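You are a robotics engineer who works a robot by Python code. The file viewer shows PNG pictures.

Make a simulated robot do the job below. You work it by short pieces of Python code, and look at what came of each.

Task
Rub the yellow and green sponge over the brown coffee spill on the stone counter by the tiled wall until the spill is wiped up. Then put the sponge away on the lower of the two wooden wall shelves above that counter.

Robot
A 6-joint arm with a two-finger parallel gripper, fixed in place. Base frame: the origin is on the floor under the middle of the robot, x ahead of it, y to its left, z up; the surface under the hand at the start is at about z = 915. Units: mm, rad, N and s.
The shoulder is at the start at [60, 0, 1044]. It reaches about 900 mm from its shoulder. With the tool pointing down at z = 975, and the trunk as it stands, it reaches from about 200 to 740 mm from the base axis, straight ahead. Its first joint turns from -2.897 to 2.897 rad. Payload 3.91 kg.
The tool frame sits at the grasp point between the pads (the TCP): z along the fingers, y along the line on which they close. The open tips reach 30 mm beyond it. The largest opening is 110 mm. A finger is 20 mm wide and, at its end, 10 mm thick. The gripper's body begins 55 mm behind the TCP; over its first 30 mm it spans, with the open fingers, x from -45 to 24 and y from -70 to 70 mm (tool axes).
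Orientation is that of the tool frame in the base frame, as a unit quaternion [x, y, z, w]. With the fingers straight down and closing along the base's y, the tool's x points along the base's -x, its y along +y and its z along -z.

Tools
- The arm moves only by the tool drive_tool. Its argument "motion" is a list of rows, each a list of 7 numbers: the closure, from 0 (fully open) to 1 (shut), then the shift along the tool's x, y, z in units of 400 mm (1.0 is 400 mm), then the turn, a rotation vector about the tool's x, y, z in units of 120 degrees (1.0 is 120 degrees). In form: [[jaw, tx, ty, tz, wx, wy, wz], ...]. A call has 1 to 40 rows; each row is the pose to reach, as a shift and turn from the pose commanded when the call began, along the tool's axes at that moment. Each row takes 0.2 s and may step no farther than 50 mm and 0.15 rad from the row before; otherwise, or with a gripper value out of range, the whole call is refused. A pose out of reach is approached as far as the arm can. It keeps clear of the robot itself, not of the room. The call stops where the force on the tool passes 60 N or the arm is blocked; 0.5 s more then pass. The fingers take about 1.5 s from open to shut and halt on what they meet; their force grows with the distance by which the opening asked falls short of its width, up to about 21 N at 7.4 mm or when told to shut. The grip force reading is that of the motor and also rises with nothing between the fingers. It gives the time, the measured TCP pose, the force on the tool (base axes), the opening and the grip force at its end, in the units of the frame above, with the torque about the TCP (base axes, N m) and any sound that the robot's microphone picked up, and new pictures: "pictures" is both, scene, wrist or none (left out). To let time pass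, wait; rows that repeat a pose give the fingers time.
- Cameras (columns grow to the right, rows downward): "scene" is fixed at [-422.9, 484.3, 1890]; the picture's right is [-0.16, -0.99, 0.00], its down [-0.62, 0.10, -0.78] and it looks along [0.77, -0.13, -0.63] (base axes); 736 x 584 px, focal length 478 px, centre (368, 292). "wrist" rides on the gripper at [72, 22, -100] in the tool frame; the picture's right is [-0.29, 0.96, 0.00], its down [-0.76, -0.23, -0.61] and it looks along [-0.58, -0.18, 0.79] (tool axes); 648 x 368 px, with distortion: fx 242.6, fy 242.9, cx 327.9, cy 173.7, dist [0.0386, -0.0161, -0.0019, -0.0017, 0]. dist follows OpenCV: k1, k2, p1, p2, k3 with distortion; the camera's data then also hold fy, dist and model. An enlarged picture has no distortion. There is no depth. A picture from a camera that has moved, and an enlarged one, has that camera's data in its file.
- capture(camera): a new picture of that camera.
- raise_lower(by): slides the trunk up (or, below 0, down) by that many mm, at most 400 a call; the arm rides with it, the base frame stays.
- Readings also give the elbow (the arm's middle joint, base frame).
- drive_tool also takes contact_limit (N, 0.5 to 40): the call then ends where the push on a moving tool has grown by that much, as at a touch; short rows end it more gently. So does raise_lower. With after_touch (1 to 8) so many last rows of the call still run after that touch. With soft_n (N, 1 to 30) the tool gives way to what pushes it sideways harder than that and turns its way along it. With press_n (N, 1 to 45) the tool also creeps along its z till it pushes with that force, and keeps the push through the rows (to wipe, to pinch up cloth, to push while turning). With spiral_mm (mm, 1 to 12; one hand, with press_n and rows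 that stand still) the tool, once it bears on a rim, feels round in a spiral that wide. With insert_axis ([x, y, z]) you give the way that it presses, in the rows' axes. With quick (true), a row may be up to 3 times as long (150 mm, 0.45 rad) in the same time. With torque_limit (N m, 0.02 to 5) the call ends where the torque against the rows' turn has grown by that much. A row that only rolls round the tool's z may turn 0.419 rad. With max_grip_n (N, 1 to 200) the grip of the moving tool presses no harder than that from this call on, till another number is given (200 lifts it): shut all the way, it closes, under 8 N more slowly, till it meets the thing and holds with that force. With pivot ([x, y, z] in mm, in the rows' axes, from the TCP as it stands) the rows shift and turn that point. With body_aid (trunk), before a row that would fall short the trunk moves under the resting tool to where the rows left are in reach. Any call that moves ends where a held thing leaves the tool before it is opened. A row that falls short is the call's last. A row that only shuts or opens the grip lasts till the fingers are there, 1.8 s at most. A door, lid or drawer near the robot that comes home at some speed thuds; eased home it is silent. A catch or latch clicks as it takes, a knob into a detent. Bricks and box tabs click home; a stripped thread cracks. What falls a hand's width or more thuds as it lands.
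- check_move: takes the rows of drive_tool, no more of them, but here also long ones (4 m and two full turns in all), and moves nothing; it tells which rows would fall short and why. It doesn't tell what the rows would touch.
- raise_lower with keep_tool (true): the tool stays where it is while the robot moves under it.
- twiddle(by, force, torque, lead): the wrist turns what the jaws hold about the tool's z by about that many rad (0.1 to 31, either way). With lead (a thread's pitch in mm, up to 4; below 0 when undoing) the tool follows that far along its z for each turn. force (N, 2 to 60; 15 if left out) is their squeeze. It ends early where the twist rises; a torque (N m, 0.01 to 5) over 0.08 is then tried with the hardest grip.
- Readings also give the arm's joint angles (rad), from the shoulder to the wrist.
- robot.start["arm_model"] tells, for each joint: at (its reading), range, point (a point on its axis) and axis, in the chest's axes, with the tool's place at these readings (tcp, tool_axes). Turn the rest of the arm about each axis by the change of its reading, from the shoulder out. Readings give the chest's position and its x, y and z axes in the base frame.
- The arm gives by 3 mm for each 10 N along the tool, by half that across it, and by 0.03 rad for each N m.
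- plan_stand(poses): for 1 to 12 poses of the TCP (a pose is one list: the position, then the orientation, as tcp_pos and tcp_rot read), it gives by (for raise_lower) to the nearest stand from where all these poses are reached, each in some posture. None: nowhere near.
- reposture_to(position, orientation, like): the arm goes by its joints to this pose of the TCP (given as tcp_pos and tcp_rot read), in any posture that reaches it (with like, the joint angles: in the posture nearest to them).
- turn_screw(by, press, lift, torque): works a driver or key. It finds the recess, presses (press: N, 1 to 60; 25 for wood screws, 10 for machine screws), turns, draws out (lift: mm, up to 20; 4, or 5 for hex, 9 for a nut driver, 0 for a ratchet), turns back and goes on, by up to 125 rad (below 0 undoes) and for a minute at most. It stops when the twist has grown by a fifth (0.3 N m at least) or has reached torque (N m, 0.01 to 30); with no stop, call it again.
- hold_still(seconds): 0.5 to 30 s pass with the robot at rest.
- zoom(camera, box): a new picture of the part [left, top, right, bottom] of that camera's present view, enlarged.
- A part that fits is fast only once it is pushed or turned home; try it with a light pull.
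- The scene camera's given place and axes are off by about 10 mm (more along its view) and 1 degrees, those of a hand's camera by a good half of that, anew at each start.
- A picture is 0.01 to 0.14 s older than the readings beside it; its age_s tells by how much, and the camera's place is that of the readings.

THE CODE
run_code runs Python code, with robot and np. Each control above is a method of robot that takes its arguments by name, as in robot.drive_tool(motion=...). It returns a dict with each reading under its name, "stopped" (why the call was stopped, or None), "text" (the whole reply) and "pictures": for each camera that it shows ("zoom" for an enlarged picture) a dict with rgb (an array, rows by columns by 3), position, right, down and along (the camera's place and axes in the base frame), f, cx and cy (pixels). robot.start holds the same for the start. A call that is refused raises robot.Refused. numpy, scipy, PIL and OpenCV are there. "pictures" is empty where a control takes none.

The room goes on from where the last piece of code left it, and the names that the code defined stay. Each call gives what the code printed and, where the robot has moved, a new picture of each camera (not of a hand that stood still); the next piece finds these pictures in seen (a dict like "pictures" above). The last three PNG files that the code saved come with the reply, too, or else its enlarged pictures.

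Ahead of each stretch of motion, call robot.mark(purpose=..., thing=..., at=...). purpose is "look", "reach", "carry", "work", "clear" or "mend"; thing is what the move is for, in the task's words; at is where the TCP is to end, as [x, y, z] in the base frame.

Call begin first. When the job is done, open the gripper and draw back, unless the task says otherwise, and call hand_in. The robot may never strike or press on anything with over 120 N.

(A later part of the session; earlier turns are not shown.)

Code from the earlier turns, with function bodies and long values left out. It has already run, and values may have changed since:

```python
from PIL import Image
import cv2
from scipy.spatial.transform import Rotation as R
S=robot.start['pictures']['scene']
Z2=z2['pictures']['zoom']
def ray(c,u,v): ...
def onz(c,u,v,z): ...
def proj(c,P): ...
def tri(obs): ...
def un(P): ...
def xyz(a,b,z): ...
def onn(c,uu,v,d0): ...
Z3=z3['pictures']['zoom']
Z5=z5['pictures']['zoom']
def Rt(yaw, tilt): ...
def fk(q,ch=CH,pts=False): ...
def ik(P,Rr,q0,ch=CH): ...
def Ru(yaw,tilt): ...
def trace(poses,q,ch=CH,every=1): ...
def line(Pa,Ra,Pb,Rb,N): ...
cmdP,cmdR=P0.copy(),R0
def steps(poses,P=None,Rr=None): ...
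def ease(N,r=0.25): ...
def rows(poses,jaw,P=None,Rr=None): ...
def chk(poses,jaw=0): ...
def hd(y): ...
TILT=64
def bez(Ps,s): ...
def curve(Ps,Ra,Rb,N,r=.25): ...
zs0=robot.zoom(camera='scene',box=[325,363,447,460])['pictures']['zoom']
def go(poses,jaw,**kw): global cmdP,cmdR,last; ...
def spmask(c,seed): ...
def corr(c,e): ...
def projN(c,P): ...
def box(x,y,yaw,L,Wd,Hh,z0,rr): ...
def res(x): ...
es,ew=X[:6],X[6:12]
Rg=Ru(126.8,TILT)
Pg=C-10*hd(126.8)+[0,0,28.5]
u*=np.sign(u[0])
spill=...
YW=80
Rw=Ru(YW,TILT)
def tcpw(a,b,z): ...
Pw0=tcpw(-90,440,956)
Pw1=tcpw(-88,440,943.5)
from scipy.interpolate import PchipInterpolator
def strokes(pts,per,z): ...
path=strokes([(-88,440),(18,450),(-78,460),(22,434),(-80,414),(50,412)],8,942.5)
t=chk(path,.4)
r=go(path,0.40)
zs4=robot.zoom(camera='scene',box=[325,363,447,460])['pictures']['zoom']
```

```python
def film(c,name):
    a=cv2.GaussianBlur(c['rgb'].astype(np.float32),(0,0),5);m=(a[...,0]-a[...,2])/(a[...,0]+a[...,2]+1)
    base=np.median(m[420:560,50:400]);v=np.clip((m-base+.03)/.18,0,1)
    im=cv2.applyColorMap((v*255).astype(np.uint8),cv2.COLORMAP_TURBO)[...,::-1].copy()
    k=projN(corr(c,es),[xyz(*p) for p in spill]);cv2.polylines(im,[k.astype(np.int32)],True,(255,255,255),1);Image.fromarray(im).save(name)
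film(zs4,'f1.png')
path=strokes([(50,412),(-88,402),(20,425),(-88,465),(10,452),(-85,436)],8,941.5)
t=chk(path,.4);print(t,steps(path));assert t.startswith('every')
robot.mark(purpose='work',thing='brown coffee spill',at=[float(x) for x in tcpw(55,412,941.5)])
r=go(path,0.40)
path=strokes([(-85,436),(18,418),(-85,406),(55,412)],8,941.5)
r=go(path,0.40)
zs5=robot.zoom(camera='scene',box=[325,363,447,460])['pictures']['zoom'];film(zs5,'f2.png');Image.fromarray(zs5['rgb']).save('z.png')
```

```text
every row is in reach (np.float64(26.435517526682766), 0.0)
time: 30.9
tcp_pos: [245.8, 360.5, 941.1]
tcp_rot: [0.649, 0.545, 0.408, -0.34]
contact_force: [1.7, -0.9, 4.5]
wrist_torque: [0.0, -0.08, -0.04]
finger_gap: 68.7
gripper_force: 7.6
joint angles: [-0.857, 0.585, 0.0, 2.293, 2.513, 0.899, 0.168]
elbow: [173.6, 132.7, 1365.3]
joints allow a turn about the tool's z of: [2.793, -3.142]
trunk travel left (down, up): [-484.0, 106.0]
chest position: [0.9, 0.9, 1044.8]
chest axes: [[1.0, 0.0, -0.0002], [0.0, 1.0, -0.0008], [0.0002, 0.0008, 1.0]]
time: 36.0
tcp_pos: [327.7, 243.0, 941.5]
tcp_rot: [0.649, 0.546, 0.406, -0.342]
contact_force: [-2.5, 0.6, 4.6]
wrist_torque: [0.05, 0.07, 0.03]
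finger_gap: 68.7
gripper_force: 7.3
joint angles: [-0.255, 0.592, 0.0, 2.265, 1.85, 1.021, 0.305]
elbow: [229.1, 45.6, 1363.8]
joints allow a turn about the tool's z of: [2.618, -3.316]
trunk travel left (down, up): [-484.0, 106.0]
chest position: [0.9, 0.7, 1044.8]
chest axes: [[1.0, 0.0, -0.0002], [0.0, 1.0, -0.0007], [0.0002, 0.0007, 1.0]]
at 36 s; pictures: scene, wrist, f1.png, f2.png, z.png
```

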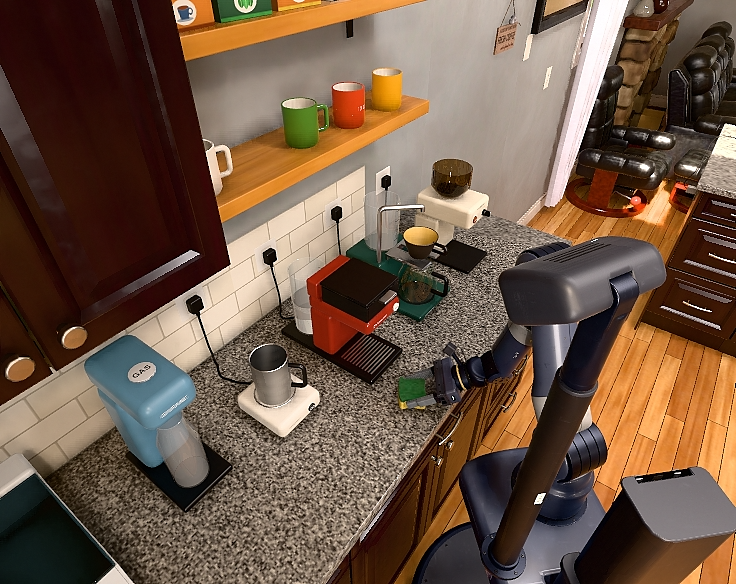

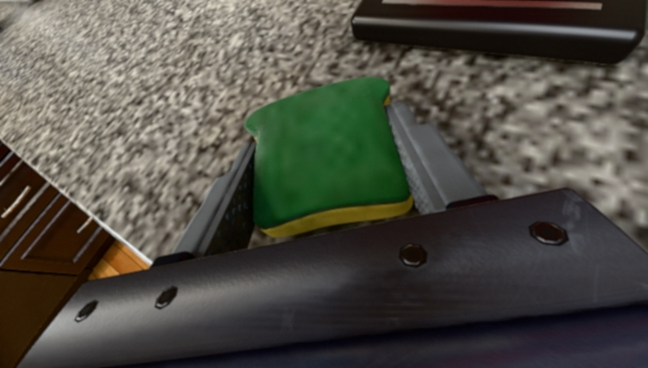

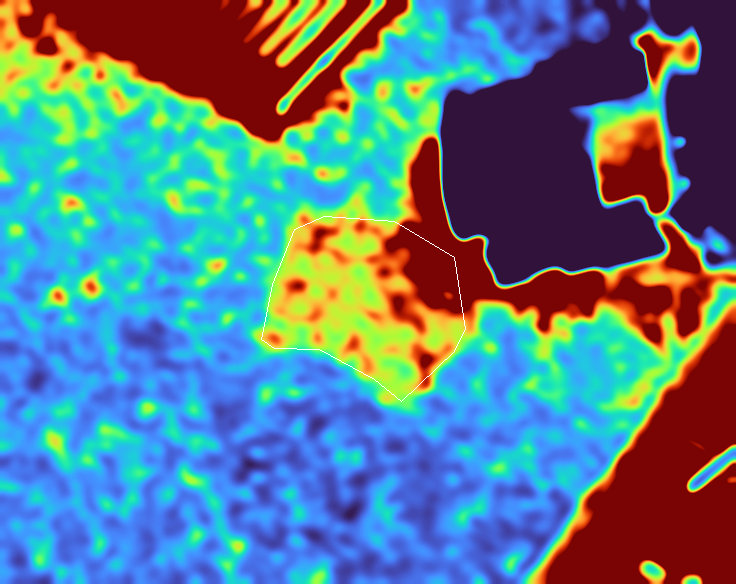

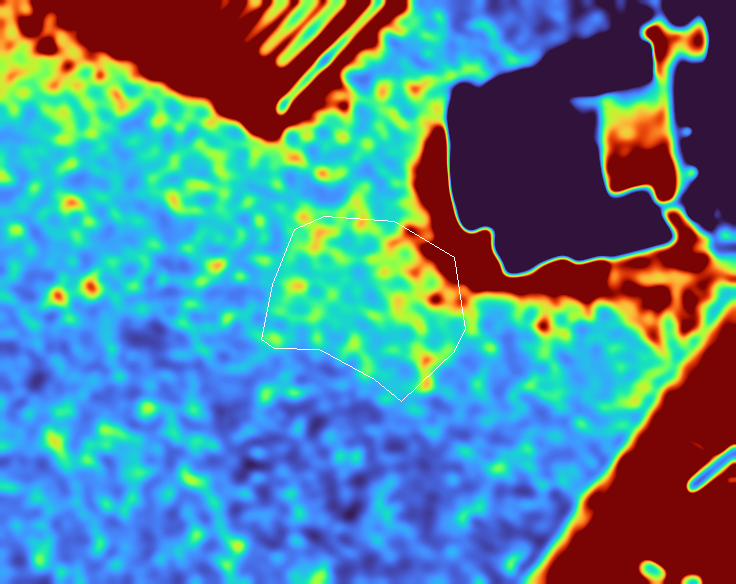

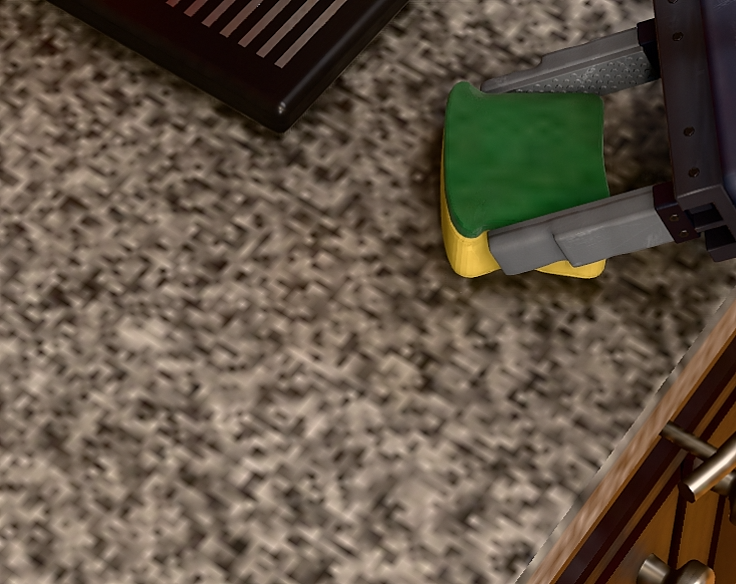

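```python
def film2(c,name=None):
    a=cv2.GaussianBlur(c['rgb'].astype(np.float32),(0,0),2)
    k=projN(corr(c,es),[xyz(*p) for p in spill]).astype(np.int32)
    M=np.zeros(a.shape[:2],np.uint8);cv2.fillPoly(M,[k],1)
    ring=(cv2.dilate(M,np.ones((161,161),np.uint8))>0)&~(cv2.dilate(M,np.ones((21,21),np.uint8))>0);ring[:340,400:]=False;ring[:170]=False
    F=np.dstack([np.ones(a.shape[:2]),a[...,1],a[...,1]**2/100]);y=a[...,1]-a[...,2]
    w=np.linalg.lstsq(F[ring],y[ring],rcond=None)[0];d=cv2.GaussianBlur((y-F@w).astype(np.float32),(0,0),4)
    ins=M>0;ins[:340,400:]=False
    im=cv2.applyColorMap((np.clip((d+3)/12,0,1)*255).astype(np.uint8),cv2.COLORMAP_TURBO)[...,::-1].copy();cv2.polylines(im,[k],True,(255,255,255),1)
    if name: Image.fromarray(im).save(name)
    return d[ins].mean(),d[ins].max(),d[ring].std()
print(film2(zs0),film2(zs4,'f1.png'),film2(zs5,'f2.png'))
```

```text
(np.float32(19.73668), np.float32(33.29486), np.float32(0.81524146)) (np.float32(6.5059047), np.float32(9.154098), np.float32(0.7747111)) (np.float32(2.3358533), np.float32(4.5338573), np.float32(0.7834036))
at 36 s; pictures: f1.png, f2.png
```

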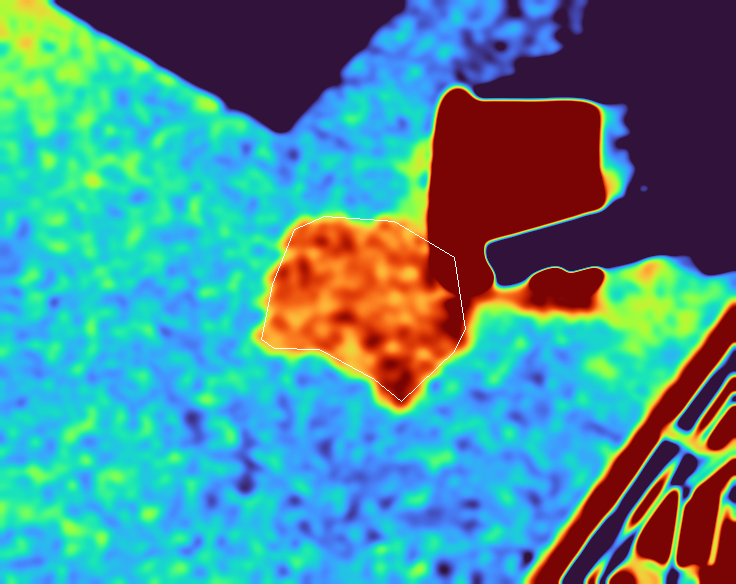

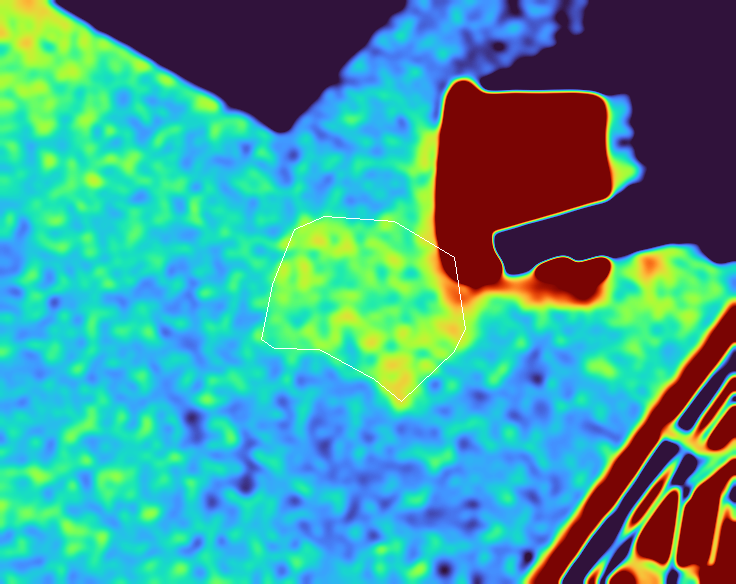

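```python
robot.mark(purpose='work',thing='brown coffee spill',at=[float(x) for x in tcpw(58,412,941)])
path=strokes([(55,412),(-85,415),(15,438),(-82,458),(10,451),(-82,440)],8,941)
r=go(path,0.40)
path=strokes([(-82,440),(18,424),(-85,412),(58,412)],8,941)
r=go(path,0.40)
zs6=robot.zoom(camera='scene',box=[325,363,447,460])['pictures']['zoom'];print(film2(zs6,'f2.png'));Image.fromarray(zs6['rgb']).save('z.png')
```

```text
time: 44.4
tcp_pos: [250.7, 361.2, 941.7]
tcp_rot: [0.649, 0.545, 0.407, -0.34]
contact_force: [1.4, -1.9, 5.3]
wrist_torque: [0.02, -0.08, -0.02]
finger_gap: 68.7
gripper_force: 7.7
joint angles: [-0.845, 0.59, 0.0, 2.281, 2.496, 0.895, 0.176]
elbow: [176.0, 131.0, 1363.7]
joints allow a turn about the tool's z of: [2.793, -3.142]
trunk travel left (down, up): [-484.0, 106.0]
chest position: [1.0, 0.9, 1044.8]
chest axes: [[1.0, 0.0, -0.0003], [0.0, 1.0, -0.0008], [0.0003, 0.0008, 1.0]]
time: 49.4
tcp_pos: [329.6, 242.6, 940.6]
tcp_rot: [0.648, 0.546, 0.405, -0.343]
contact_force: [-1.5, 2.7, 3.5]
wrist_torque: [0.05, 0.05, 0.03]
finger_gap: 68.7
gripper_force: 7.5
joint angles: [-0.246, 0.595, 0.0, 2.26, 1.841, 1.023, 0.307]
elbow: [232.0, 41.4, 1364.8]
joints allow a turn about the tool's z of: [2.618, -3.316]
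trunk travel left (down, up): [-484.0, 106.0]
chest position: [1.0, 0.7, 1044.8]
chest axes: [[1.0, 0.0, -0.0003], [0.0, 1.0, -0.0007], [0.0003, 0.0007, 1.0]]
(np.float32(0.6732268), np.float32(2.836571), np.float32(0.77637553))
at 49 s; pictures: scene, wrist, f2.png, z.png
```

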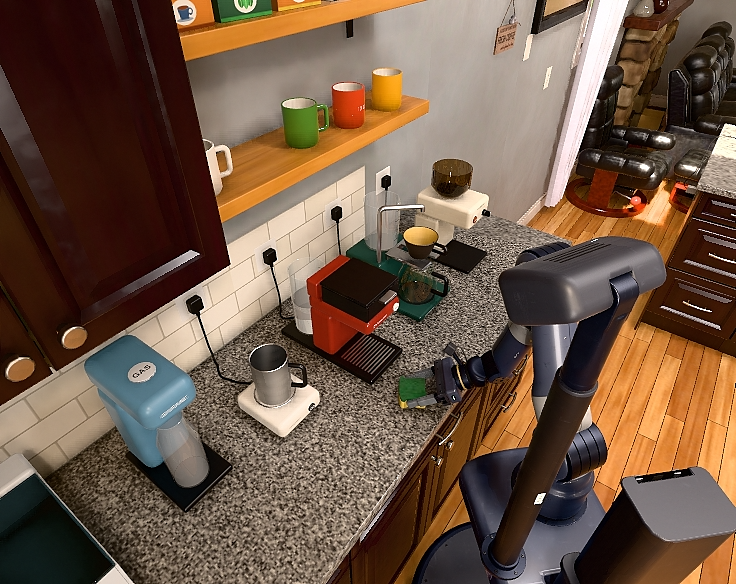

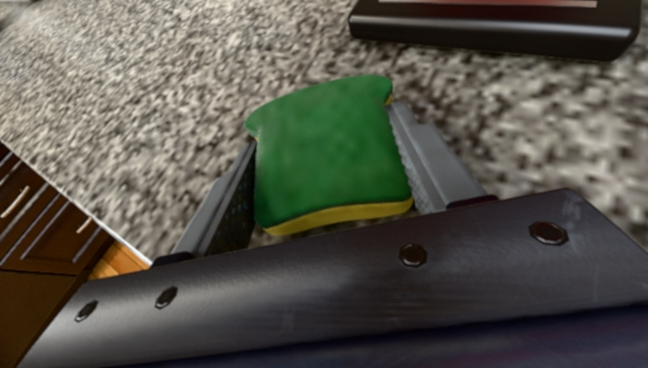

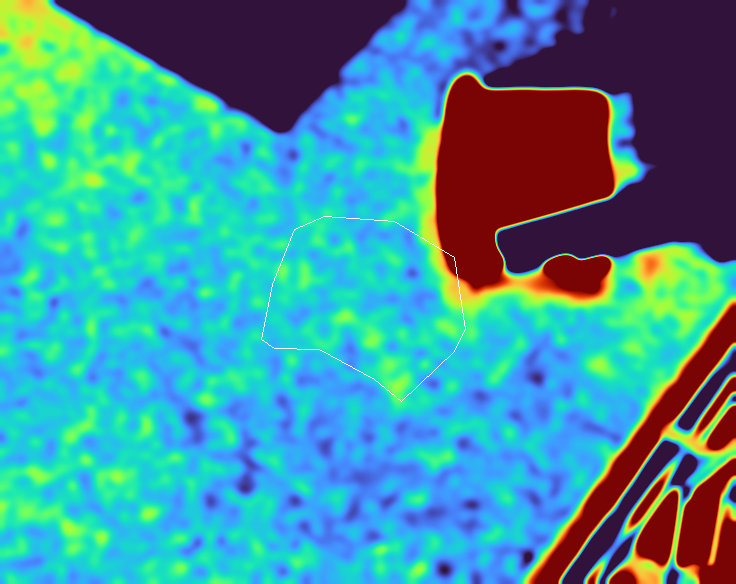

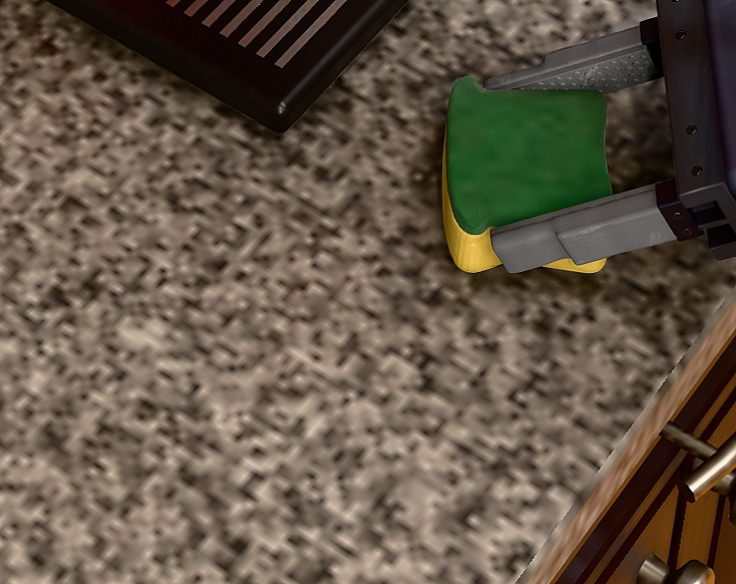

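```python
robot.mark(purpose='work',thing='brown coffee spill',at=[float(x) for x in tcpw(30,408,940.7)])
path=strokes([(58,412),(-85,400)],8,940.7)+strokes([(-85,400),(0,408),(-82,430),(5,452),(-80,452)],6,940.7)+strokes([(-80,452),(30,408)],7,940.7)
print(len(path),steps(path))
r=go(path,0.40)
# shelf geometry with the corrected scene camera
Sc=corr(S,es);Z2c,Z3c,Z5c=[corr(k,es) for k in (Z2,Z3,Z5)]
wl=[un(onz(Sc,*p,916)) for p in [(50,477),(200,365),(275,310)]];print('wall',wl);wd=np.mean(wl,0)[1]
bk=[un(onn(Z2c,*p,wd+4)) for p in [(175,358),(240,333),(303,308),(415,260),(510,221)]];print(bk);H=np.mean(bk[:3],0)[2]
print('front',[un(onz(Z3c,*p,H)) for p in [(168,474),(450,328),(734,185)]], un(onz(Z5c,619,295,H)))
print('green mug base',[un(onz(Z3c,*p,H)) for p in [(570,190),(495,165),(653,155)]])
print('white mug base',[un(onz(Z3c,*p,H)) for p in [(155,418),(185,385)]])
print('white handle',[un(onn(Z3c,236,270,d)) for d in (780,810,840)])
```

```text
39 (np.float64(27.402950186787127), 0.0)
time: 57.7
tcp_pos: [306.3, 259.4, 942.1]
tcp_rot: [0.649, 0.545, 0.407, -0.342]
contact_force: [0.4, 1.9, 3.5]
wrist_torque: [0.09, 0.04, 0.0]
finger_gap: 68.8
gripper_force: 7.4
joint angles: [-0.344, 0.583, 0.0, 2.313, 1.965, 1.011, 0.253]
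elbow: [225.1, 58.4, 1367.1]
joints allow a turn about the tool's z of: [2.618, -3.142]
trunk travel left (down, up): [-484.0, 106.0]
chest position: [1.0, 0.9, 1044.8]
chest axes: [[1.0, 0.0, -0.0003], [0.0, 1.0, -0.0008], [0.0003, 0.0008, 1.0]]
wall [array([-601.44,  934.51,  916.  ]), array([-197.37,  933.59,  916.  ]), array([ 85.01, 929.64, 916.  ])]
[array([  37.63,  936.58, 1448.91]), array([ 121.7 ,  936.58, 1446.93]), array([ 211.51,  936.58, 1445.59]), array([ 395.38,  936.58, 1446.79]), array([ 580.8 ,  936.58, 1445.95])]
front [array([-164.52,  740.52, 1447.14]), array([  -9.83,  742.16, 1447.14]), array([ 180.67,  741.18, 1447.14])] [ 608.31  739.4  1447.14]
green mug base [array([ 129.81,  800.09, 1447.14]), array([ 130.78,  849.76, 1447.14]), array([ 185.75,  796.28, 1447.14])]
white mug base [array([-137.54,  780.  , 1447.14]), array([-111.53,  792.37, 1447.14])]
white handle [array([ -85.3 ,  780.  , 1490.76]), array([ -62.41,  810.  , 1474.33]), array([ -39.52,  840.  , 1457.9 ])]
at 58 s; pictures: scene, wrist
```

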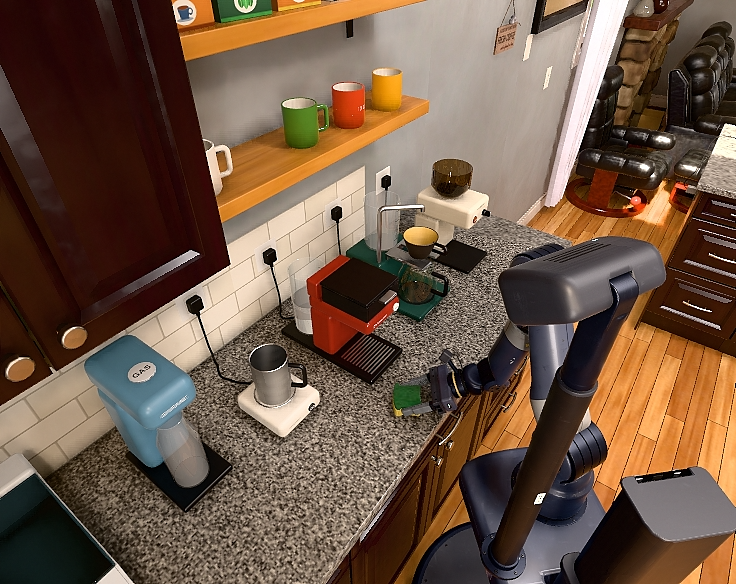

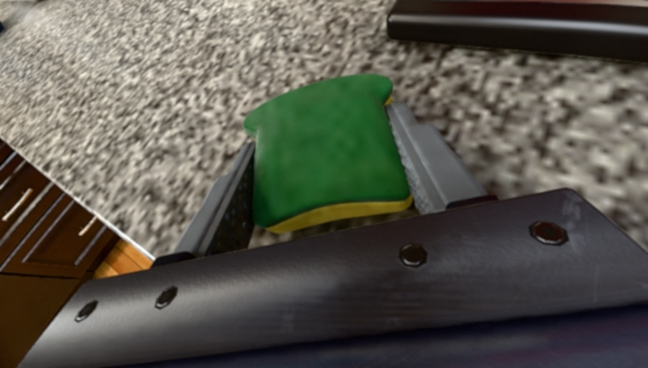

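```python
robot.mark(purpose='carry',thing='yellow and green sponge',at=[float(x) for x in xyz(32,783,1474)])
c0=np.array(r['trunk travel left (down, up)'])
r=robot.raise_lower(by=105);print(r['text'])
dz=c0[1]-r['trunk travel left (down, up)'][1];cmdP=cmdP+[0,0,dz];print(cmdP)
CH2=np.array(r['chest position'])
zs7=robot.zoom(camera='scene',box=[325,363,447,460])['pictures']['zoom'];print(film2(zs7,'f2.png'));Image.fromarray(zs7['rgb']).save('z.png')
Rs=Ru(57,70);Ps=xyz(34,675,1510)
path=curve([cmdP,xyz(36,410,1330),xyz(35,520,1510),Ps],cmdR,Rs,18,.22)
print(steps(path));trace(path,np.array(r['joint angles']),CH2,2);print([un(p).round(0) for p,_ in path])
print(chk(path,.4))
```

```text
time: 59.5
tcp_pos: [308.2, 258.8, 1045.0]
tcp_rot: [0.649, 0.545, 0.406, -0.341]
contact_force: [-0.6, 0.7, 0.2]
wrist_torque: [0.01, -0.01, 0.01]
finger_gap: 67.6
gripper_force: 5.4
joint angles: [-0.342, 0.585, 0.0, 2.313, 1.965, 1.009, 0.251]
elbow: [226.9, 60.7, 1468.1]
trunk travel left (down, up): [-589.0, 1.0]
chest position: [0.7, 1.1, 1149.3]
chest axes: [[1.0, 0.0, -0.0004], [0.0, 1.0, -0.0008], [0.0004, 0.0008, 1.0]]
[ 306.46  259.19 1045.7 ]
(np.float32(0.9568378), np.float32(3.472983), np.float32(1.0876324))
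(np.float64(42.21810450762969), 0.02953490475918506)
0 [ 307.  259. 1051.] [-0.35  0.56  0.    2.32  1.96  1.    0.27] dq 0.02 err 0.0 [] wr [ 274.   78. 1141.] el [ 220.   58. 1473.]
2 [ 308.  261. 1094.] [-0.36  0.38  0.    2.32  1.89  0.93  0.46] dq 0.13 err 0.0 [] wr [ 270.   80. 1182.] el [ 161.   39. 1498.]
4 [ 315.  268. 1173.] [-0.4   0.1   0.    2.25  1.7   0.81  0.89] dq 0.23 err 0.0 [] wr [ 267.   88. 1258.] el [  65.    2. 1515.]
6 [ 328.  280. 1255.] [-0.45 -0.08  0.    2.09  1.44  0.72  1.35] dq 0.23 err 0.0 [] wr [ 269.  103. 1338.] el [   8.  -25. 1510.]
8 [ 347.  300. 1335.] [-0.52 -0.12  0.    1.88  1.16  0.68  1.77] dq 0.20 err 0.0 [] wr [ 278.  125. 1415.] el [  -4.  -36. 1507.]
10 [ 376.  330. 1408.] [-0.59 -0.06  0.    1.62  0.89  0.67  2.14] dq 0.18 err 0.0 [] wr [ 296.  158. 1486.] el [  16.  -29. 1511.]
12 [ 416.  371. 1469.] [-0.65  0.08  0.    1.32  0.65  0.69  2.44] dq 0.16 err 0.0 [] wr [ 326.  203. 1544.] el [  59.   -1. 1515.]
14 [ 466.  422. 1504.] [-0.7   0.27  0.    1.01  0.47  0.72  2.66] dq 0.15 err 0.0 [] wr [ 366.  258. 1576.] el [ 113.   45. 1508.]
16 [ 495.  452. 1510.] [-0.72  0.4   0.    0.84  0.39  0.74  2.75] dq 0.06 err 0.0 [] wr [ 391.  290. 1580.] el [ 145.   75. 1497.]
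17 [ 499.  456. 1510.] [-0.72  0.41  0.    0.81  0.38  0.74  2.76] dq 0.02 err 0.0 [] wr [ 394.  294. 1580.] el [ 149.   79. 1495.]
[array([  36.,  400., 1051.]), array([  36.,  401., 1067.]), array([  36.,  403., 1094.]), array([  36.,  406., 1131.]), array([  36.,  412., 1173.]), array([  36.,  420., 1214.]), array([  36.,  430., 1255.]), array([  36.,  442., 1295.]), array([  36.,  458., 1335.]), array([  35.,  476., 1373.]), array([  35.,  499., 1408.]), array([  35.,  525., 1441.]), array([  35.,  557., 1469.]), array([  35.,  593., 1491.]), array([  34.,  628., 1504.]), array([  34.,  654., 1509.]), array([  34.,  670., 1510.]), array([  34.,  675., 1510.])]
every row is in reach
at 60 s; pictures: scene, wrist, f2.png, z.png
```

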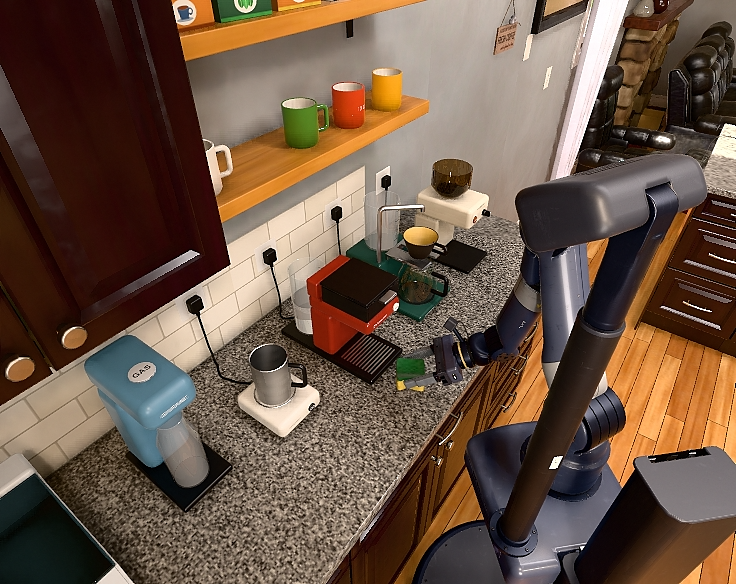

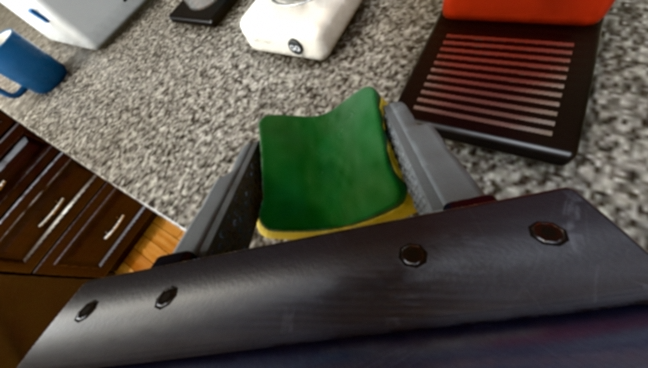

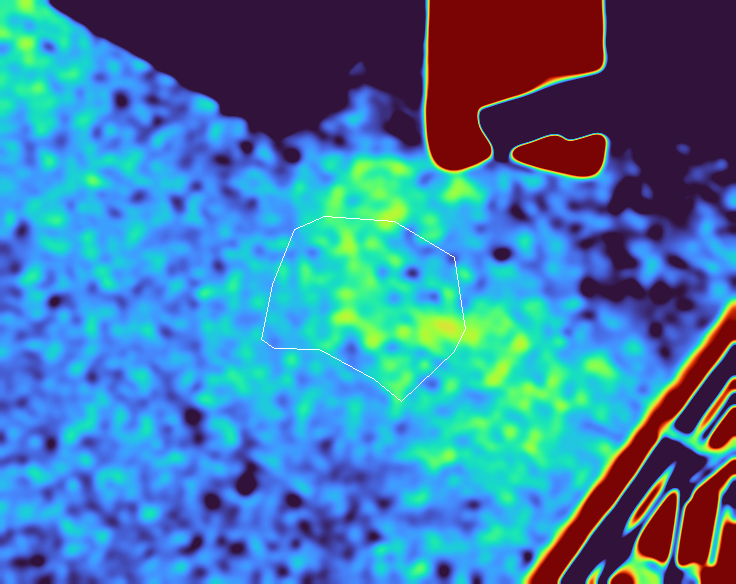

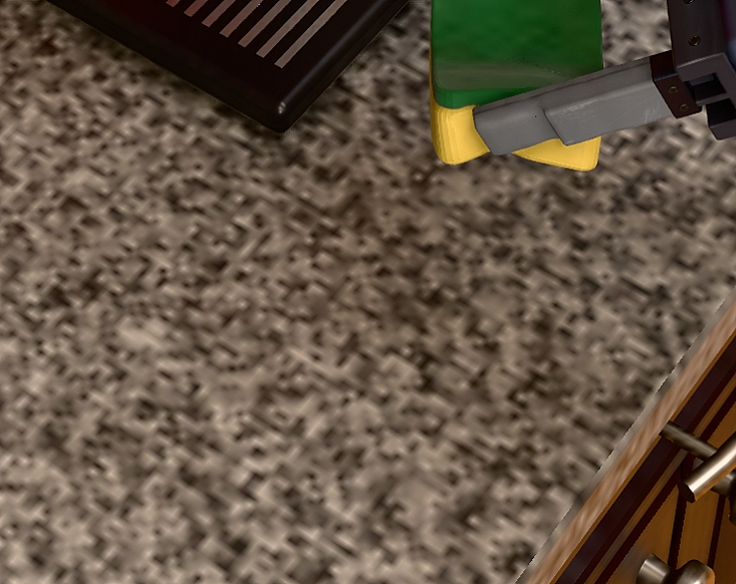

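```python
path=curve([cmdP,xyz(36,395,1340),xyz(35,520,1510),Ps],cmdR,Rs,18,.22)
t=chk(path,.4);print(t,steps(path));assert t.startswith('every')
r=go(path,0.40)
zs8=robot.zoom(camera='scene',box=[325,363,447,460])['pictures']['zoom'];print(film2(zs8,'f2.png'));Image.fromarray(zs8['rgb']).save('z.png')
zs9=robot.zoom(camera='scene',box=[195,60,425,230])['pictures']['zoom'];Image.fromarray(zs9['rgb']).save('z2.png')
```

```text
every row is in reach (np.float64(42.63099277080581), 0.02953490475918506)
time: 64.0
tcp_pos: [499.7, 455.9, 1508.3]
tcp_rot: [0.719, 0.39, 0.505, -0.275]
contact_force: [-0.3, 0.2, 0.2]
wrist_torque: [-0.03, 0.03, 0.01]
finger_gap: 67.6
gripper_force: 4.7
joint angles: [-0.719, 0.41, 0.0, 0.819, 0.391, 0.737, 2.754]
elbow: [147.8, 74.6, 1497.0]
joints allow a turn about the tool's z of: [0.175, -5.76]
trunk travel left (down, up): [-589.0, 1.0]
chest position: [0.8, 1.5, 1149.3]
chest axes: [[1.0, 0.0, -0.0005], [0.0, 1.0, -0.0011], [0.0005, 0.0011, 1.0]]
(np.float32(-1.1740036), np.float32(1.8533363), np.float32(1.4866883))
at 64 s; pictures: scene, wrist, f2.png, z.png, z2.png
```

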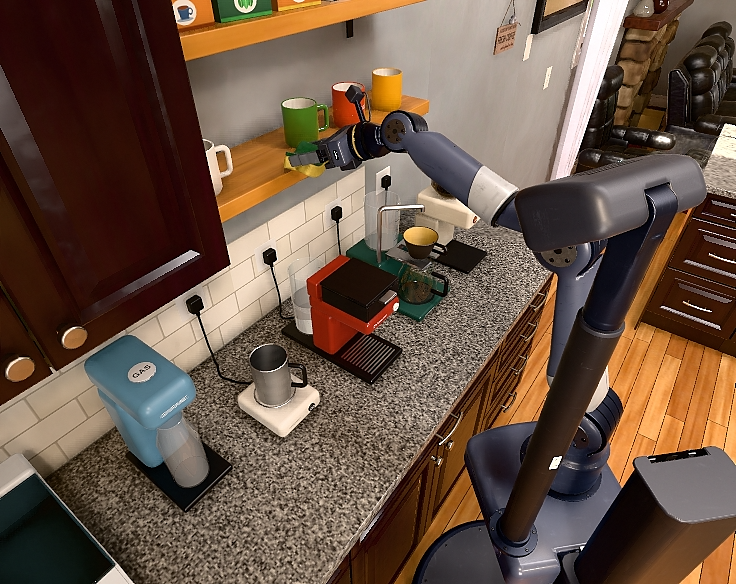

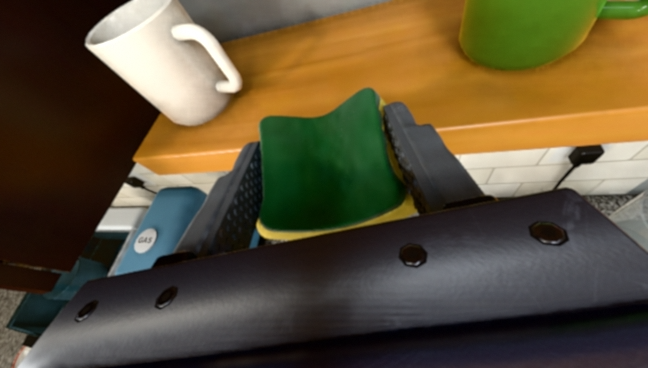

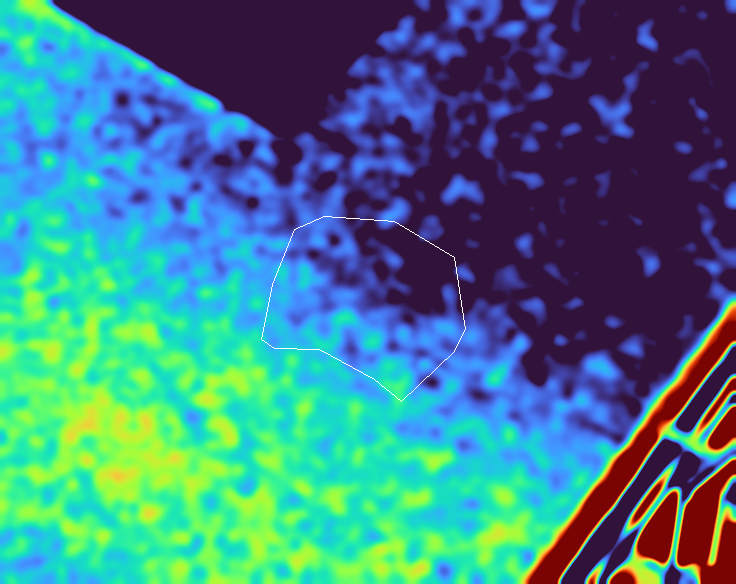

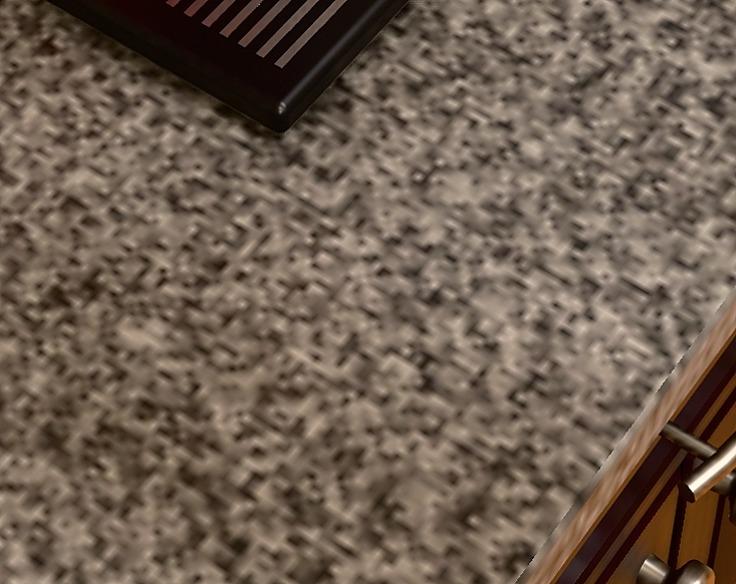

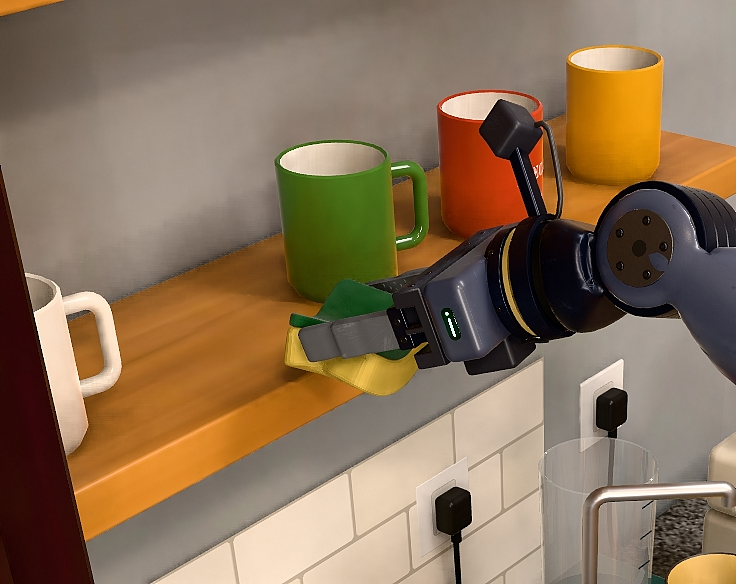

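```python
W2=corr(seen['wrist'],ew)
Image.fromarray(cv2.resize(np.ascontiguousarray(W2['rgb'][:220]),None,fx=2,fy=2,interpolation=cv2.INTER_CUBIC)).save('w.png')
def plane(c,a,b):
    o,d1=ray(c,*a);_,d2=ray(c,*b);m=np.cross(d1,d2);return o,m/np.linalg.norm(m)
def hit(c,p,pl):
    o,d=ray(c,*p);return o+d*((pl[0]-o)@pl[1])/(d@pl[1])
pt=plane(Z3c,(168,474),(734,185));pb=plane(Z3c,(184,548),(734,256));pk=plane(Z3c,(220,184),(478,80))
print('top',[un(hit(W2,p,pt)) for p in [(136,158),(235,149),(442,129),(540,118),(645,106)]])
print('bot',[un(hit(W2,p,pb)) for p in [(160,174),(458,154),(645,140)]])
print('back',[un(hit(W2,p,pk)) for p in [(225,41),(300,23),(385,2)]])
print('white handle',[un(tri([(W2,*a),(Z3c,*b)])[0]) for a,b in [((222,87),(180,316)),((180,32),(152,190)),((235,84),(222,292))]])
print('green base',[un(onz(W2,*p,1447)) for p in [(462,48),(480,66),(520,71),(565,57)]])
Pm=np.array(r['tcp_pos']);Rm=R.from_quat(r['tcp_rot'])
print(projN(corr(zs9,es),Pm+Rm.apply([[9.5,-44,30],[-9.5,-44,30]])))
print('sponge low',[un(onn(corr(zs9,es),380,395,d)) for d in (650,660,670)])
```

```text
top [array([-221.14,  757.93, 1435.88]), array([ -87.13,  755.49, 1437.61]), array([ 101.09,  751.5 , 1440.41]), array([ 161.85,  751.98, 1440.18]), array([ 217.6 ,  753.26, 1439.42])]
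bot [array([-217.86,  754.76, 1404.91]), array([ 116.96,  751.23, 1405.55]), array([ 236.65,  750.91, 1405.14])]
back [array([-104.27,  866.91, 1484.01]), array([ -11.36,  850.52, 1491.12]), array([  64.7 ,  850.37, 1490.43])]
white handle [array([ -96.84,  807.75, 1469.22]), array([ -96.7 ,  808.89, 1522.95]), array([ -77.36,  803.1 , 1473.42])]
green base [array([ 126.09,  833.13, 1447.  ]), array([ 134.79,  806.25, 1447.  ]), array([ 158.44,  793.16, 1447.  ]), array([ 187.75,  800.3 , 1447.  ])]
[[297.84 326.67]
 [309.8  356.29]]
sponge low [array([   2.67,  650.  , 1469.11]), array([  13.42,  660.  , 1462.08]), array([  24.17,  670.  , 1455.06])]
at 64 s; pictures: w.png
```

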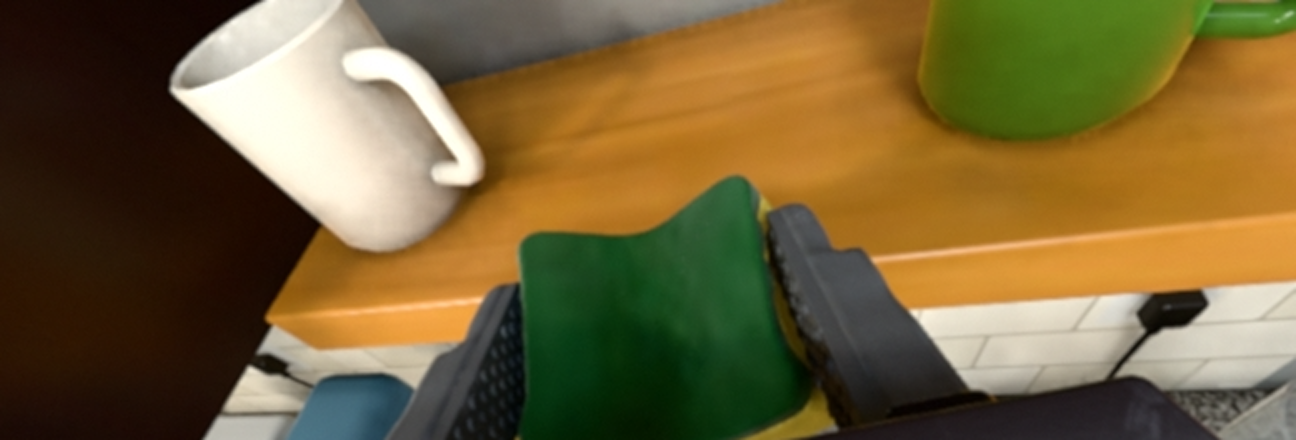

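```python
qn=np.array(r['joint angles'])
for tilt in (66,68,70,72):
    print(tilt,[(nn,zz_,round(ik(xyz(28,nn,zz_),Ru(54,tilt),qn,CH2)[0][3],2)) for nn,zz_ in ((780,1498),(795,1485),(795,1470),(802,1470))])
Ra=Ru(54,72);Pa=xyz(28,795,1486)
path=curve([Ps,xyz(30,750,1512),xyz(28,788,1503),Pa],cmdR,Ra,9,.3)
Rb=Ru(54,69);Pb=xyz(28,798,1466)
down=line(Pa,Ra,Pb,Rb,6)
trace(path+down,qn,CH2);print(chk(path+down,.4))
```

```text
66 [(780, 1498, np.float64(-0.04)), (795, 1485, np.float64(-0.17)), (795, 1470, np.float64(0.09)), (802, 1470, np.float64(-0.1))]
68 [(780, 1498, np.float64(0.12)), (795, 1485, np.float64(0.03)), (795, 1470, np.float64(0.2)), (802, 1470, np.float64(0.1))]
70 [(780, 1498, np.float64(0.22)), (795, 1485, np.float64(0.16)), (795, 1470, np.float64(0.28)), (802, 1470, np.float64(0.2))]
72 [(780, 1498, np.float64(0.3)), (795, 1485, np.float64(0.25)), (795, 1470, np.float64(0.35)), (802, 1470, np.float64(0.28))]
0 [ 501.  459. 1510.] [-0.72  0.42  0.    0.8   0.38  0.74  2.76] dq 0.02 err 0.0 [] wr [ 396.  297. 1580.] el [ 152.   81. 1494.]
1 [ 509.  467. 1510.] [-0.73  0.46  0.    0.75  0.36  0.75  2.78] dq 0.05 err 0.0 [] wr [ 403.  306. 1580.] el [ 160.   90. 1489.]
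2 [ 521.  481. 1510.] [-0.74  0.52  0.    0.67  0.34  0.76  2.81] dq 0.08 err 0.0 [] wr [ 414.  320. 1579.] el [ 174.  104. 1481.]
3 [ 534.  496. 1509.] [-0.74  0.58  0.    0.58  0.31  0.78  2.84] dq 0.10 err 0.0 [] wr [ 425.  336. 1577.] el [ 190.  119. 1470.]
4 [ 547.  511. 1507.] [-0.75  0.66  0.    0.47  0.28  0.8   2.87] dq 0.11 err 0.0 [] wr [ 437.  351. 1573.] el [ 206.  136. 1456.]
5 [ 561.  526. 1503.] [-0.76  0.74  0.    0.35  0.26  0.83  2.9 ] dq 0.12 err 0.0 [] wr [ 449.  367. 1569.] el [ 222.  153. 1440.]
6 [ 572.  538. 1497.] [-0.76  0.81  0.    0.25  0.24  0.85  2.92] dq 0.10 err 0.0 [] wr [ 459.  380. 1561.] el [ 236.  168. 1423.]
7 [ 578.  544. 1489.] [-0.76  0.84  0.    0.23  0.23  0.84  2.93] dq 0.03 err 0.0 [] wr [ 463.  386. 1553.] el [ 241.  173. 1416.]
8 [ 579.  546. 1486.] [-0.76  0.84  0.    0.24  0.23  0.83  2.93] dq 0.01 err 0.0 [] wr [ 464.  388. 1549.] el [ 241.  174. 1416.]
9 [ 579.  546. 1483.] [-0.76  0.84  0.    0.24  0.23  0.83  2.93] dq 0.01 err 0.0 [] wr [ 465.  389. 1548.] el [ 241.  174. 1415.]
10 [ 580.  546. 1479.] [-0.76  0.84  0.    0.24  0.23  0.84  2.93] dq 0.01 err 0.0 [] wr [ 466.  389. 1546.] el [ 242.  174. 1415.]
11 [ 580.  547. 1476.] [-0.76  0.84  0.    0.24  0.22  0.84  2.93] dq 0.01 err 0.0 [] wr [ 466.  390. 1544.] el [ 242.  175. 1414.]
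12 [ 580.  547. 1473.] [-0.76  0.85  0.    0.24  0.22  0.85  2.93] dq 0.01 err 0.0 [] wr [ 467.  391. 1543.] el [ 242.  175. 1413.]
13 [ 581.  547. 1469.] [-0.77  0.85  0.    0.24  0.22  0.85  2.93] dq 0.01 err 0.0 [] wr [ 468.  392. 1541.] el [ 243.  176. 1413.]
14 [ 581.  548. 1466.] [-0.77  0.85  0.    0.24  0.22  0.86  2.93] dq 0.01 err 0.0 [] wr [ 469.  393. 1540.] el [ 243.  177. 1412.]
every row is in reach
at 64 s; pictures: scene, wrist
```

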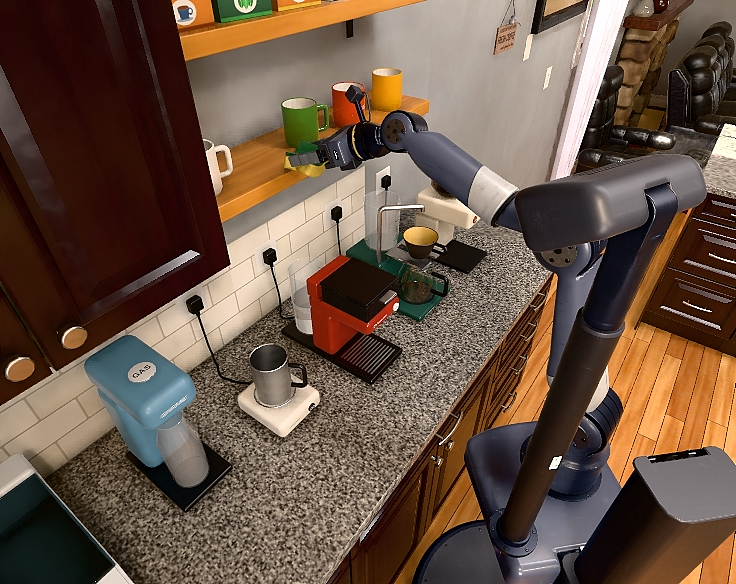

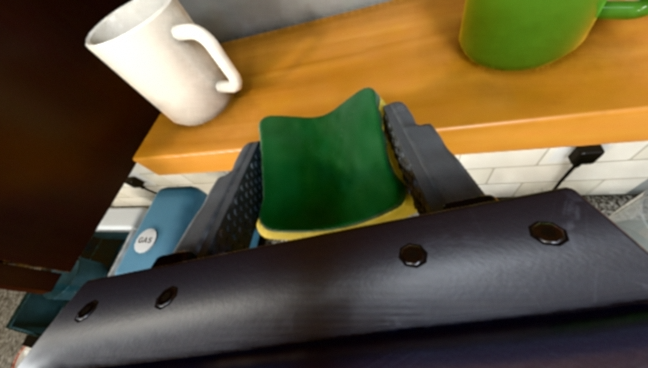

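```python
Pa=xyz(28,795,1491);Rb=Ru(54,67.5);Pb=xyz(28,798,1467)
path=curve([Ps,xyz(30,750,1512),xyz(28,786,1506),Pa],cmdR,Ra,9,.3);down=line(Pa,Ra,Pb,Rb,6)
t=chk(path+down,.4);print(t);assert t.startswith('every')
robot.mark(purpose='carry',thing='yellow and green sponge',at=[float(x) for x in Pb])
r=go(path,0.40)
if np.linalg.norm(r['contact_force'])<2.5 and not r['stopped']:
    r=go(down,0.40,contact_limit=2.5)
print(un(np.array(r['tcp_pos'])))
zs9=robot.zoom(camera='scene',box=[195,100,355,227])['pictures']['zoom'];Image.fromarray(zs9['rgb']).save('z2.png')
```

```text
every row is in reach
time: 66.2
tcp_pos: [580.4, 543.9, 1491.2]
tcp_rot: [0.721, 0.366, 0.525, -0.267]
contact_force: [-0.2, -0.1, 0.3]
wrist_torque: [-0.01, 0.02, 0.0]
finger_gap: 67.6
gripper_force: 5.6
joint angles: [-0.761, 0.845, 0.0, 0.204, 0.23, 0.852, 2.934]
elbow: [241.3, 174.8, 1411.4]
joints allow a turn about the tool's z of: [0.0, -5.934]
trunk travel left (down, up): [-589.0, 1.0]
chest position: [0.7, 1.7, 1148.5]
chest axes: [[1.0, 0.0, -0.0007], [0.0, 1.0, -0.0014], [0.0007, 0.0014, 1.0]]
time: 67.6
tcp_pos: [580.1, 545.2, 1481.9]
tcp_rot: [0.732, 0.373, 0.509, -0.258]
contact_force: [-1.1, 0.5, 1.4]
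wrist_torque: [0.02, 0.0, 0.0]
finger_gap: 68.4
gripper_force: 6.9
joint angles: [-0.763, 0.869, 0.0, 0.159, 0.211, 0.915, 2.948]
elbow: [244.4, 180.8, 1405.2]
joints allow a turn about the tool's z of: [0.0, -5.934]
trunk travel left (down, up): [-589.0, 1.0]
chest position: [0.8, 1.7, 1148.5]
chest axes: [[1.0, 0.0, -0.0006], [0.0, 1.0, -0.0013], [0.0006, 0.0013, 1.0]]
stopped in row 5: the force on the tool changed by as much as was asked; the commanded pose now lies on the row's line, as far along as the tool got
[  29.19  795.55 1481.9 ]
at 68 s; pictures: scene, wrist, z2.png
```

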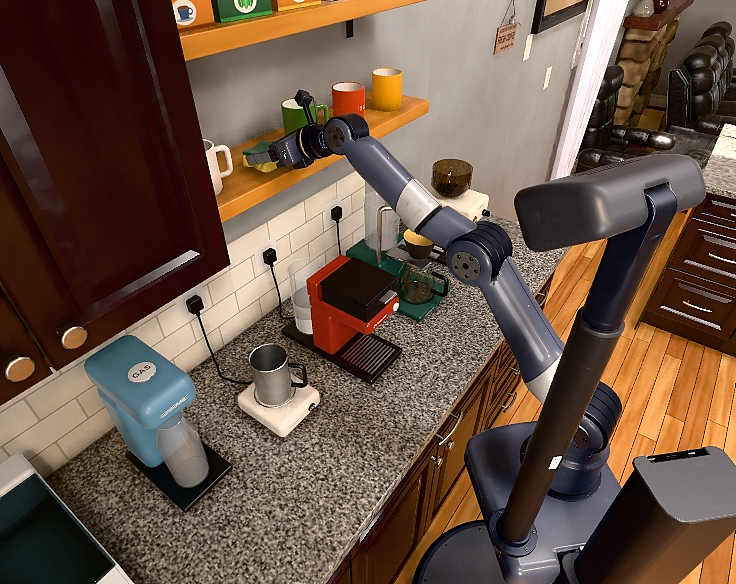

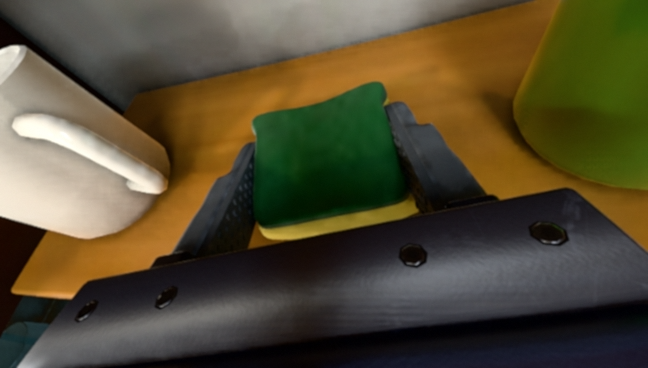

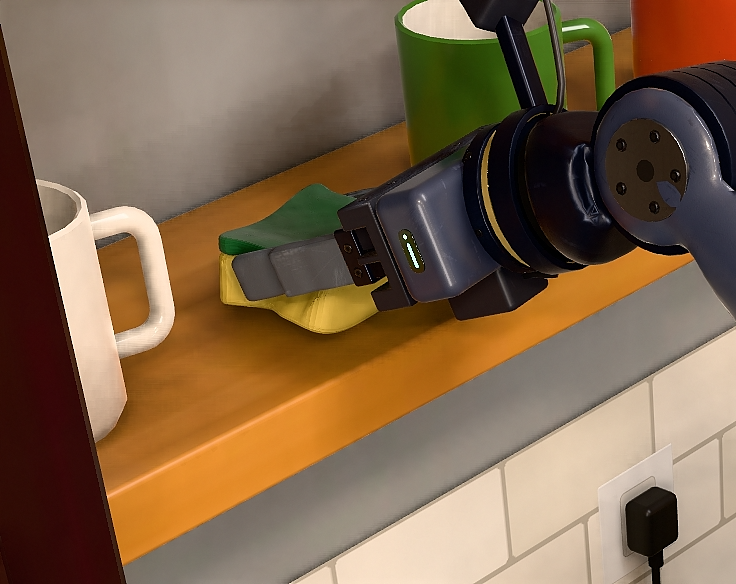

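```python
Pend=cmdP-170*hd(54)+[0,0,30]
robot.mark(purpose='clear',thing='yellow and green sponge',at=[float(x) for x in Pend])
r=go([(cmdP,cmdR)]*3,[0.27,0.14,0.0])
zs9=robot.zoom(camera='scene',box=[195,100,355,227])['pictures']['zoom'];Image.fromarray(zs9['rgb']).save('z2.png')
```

```text
time: 69.0
tcp_pos: [580.8, 546.0, 1481.1]
tcp_rot: [0.734, 0.374, 0.505, -0.257]
contact_force: [0.3, -0.1, 0.6]
mean force: [0.07, 0.0, 0.55]
wrist_torque: [0.0, 0.0, 0.0]
finger_gap: 110.0
gripper_force: 0.1
joint angles: [-0.763, 0.881, 0.0, 0.134, 0.208, 0.937, 2.951]
elbow: [247.5, 180.8, 1402.1]
joints allow a turn about the tool's z of: [0.0, -5.934]
trunk travel left (down, up): [-589.0, 1.0]
chest position: [0.9, 1.8, 1148.5]
chest axes: [[1.0, 0.0, -0.0008], [0.0, 1.0, -0.0015], [0.0008, 0.0015, 1.0]]
at 69 s; pictures: scene, wrist, z2.png
```

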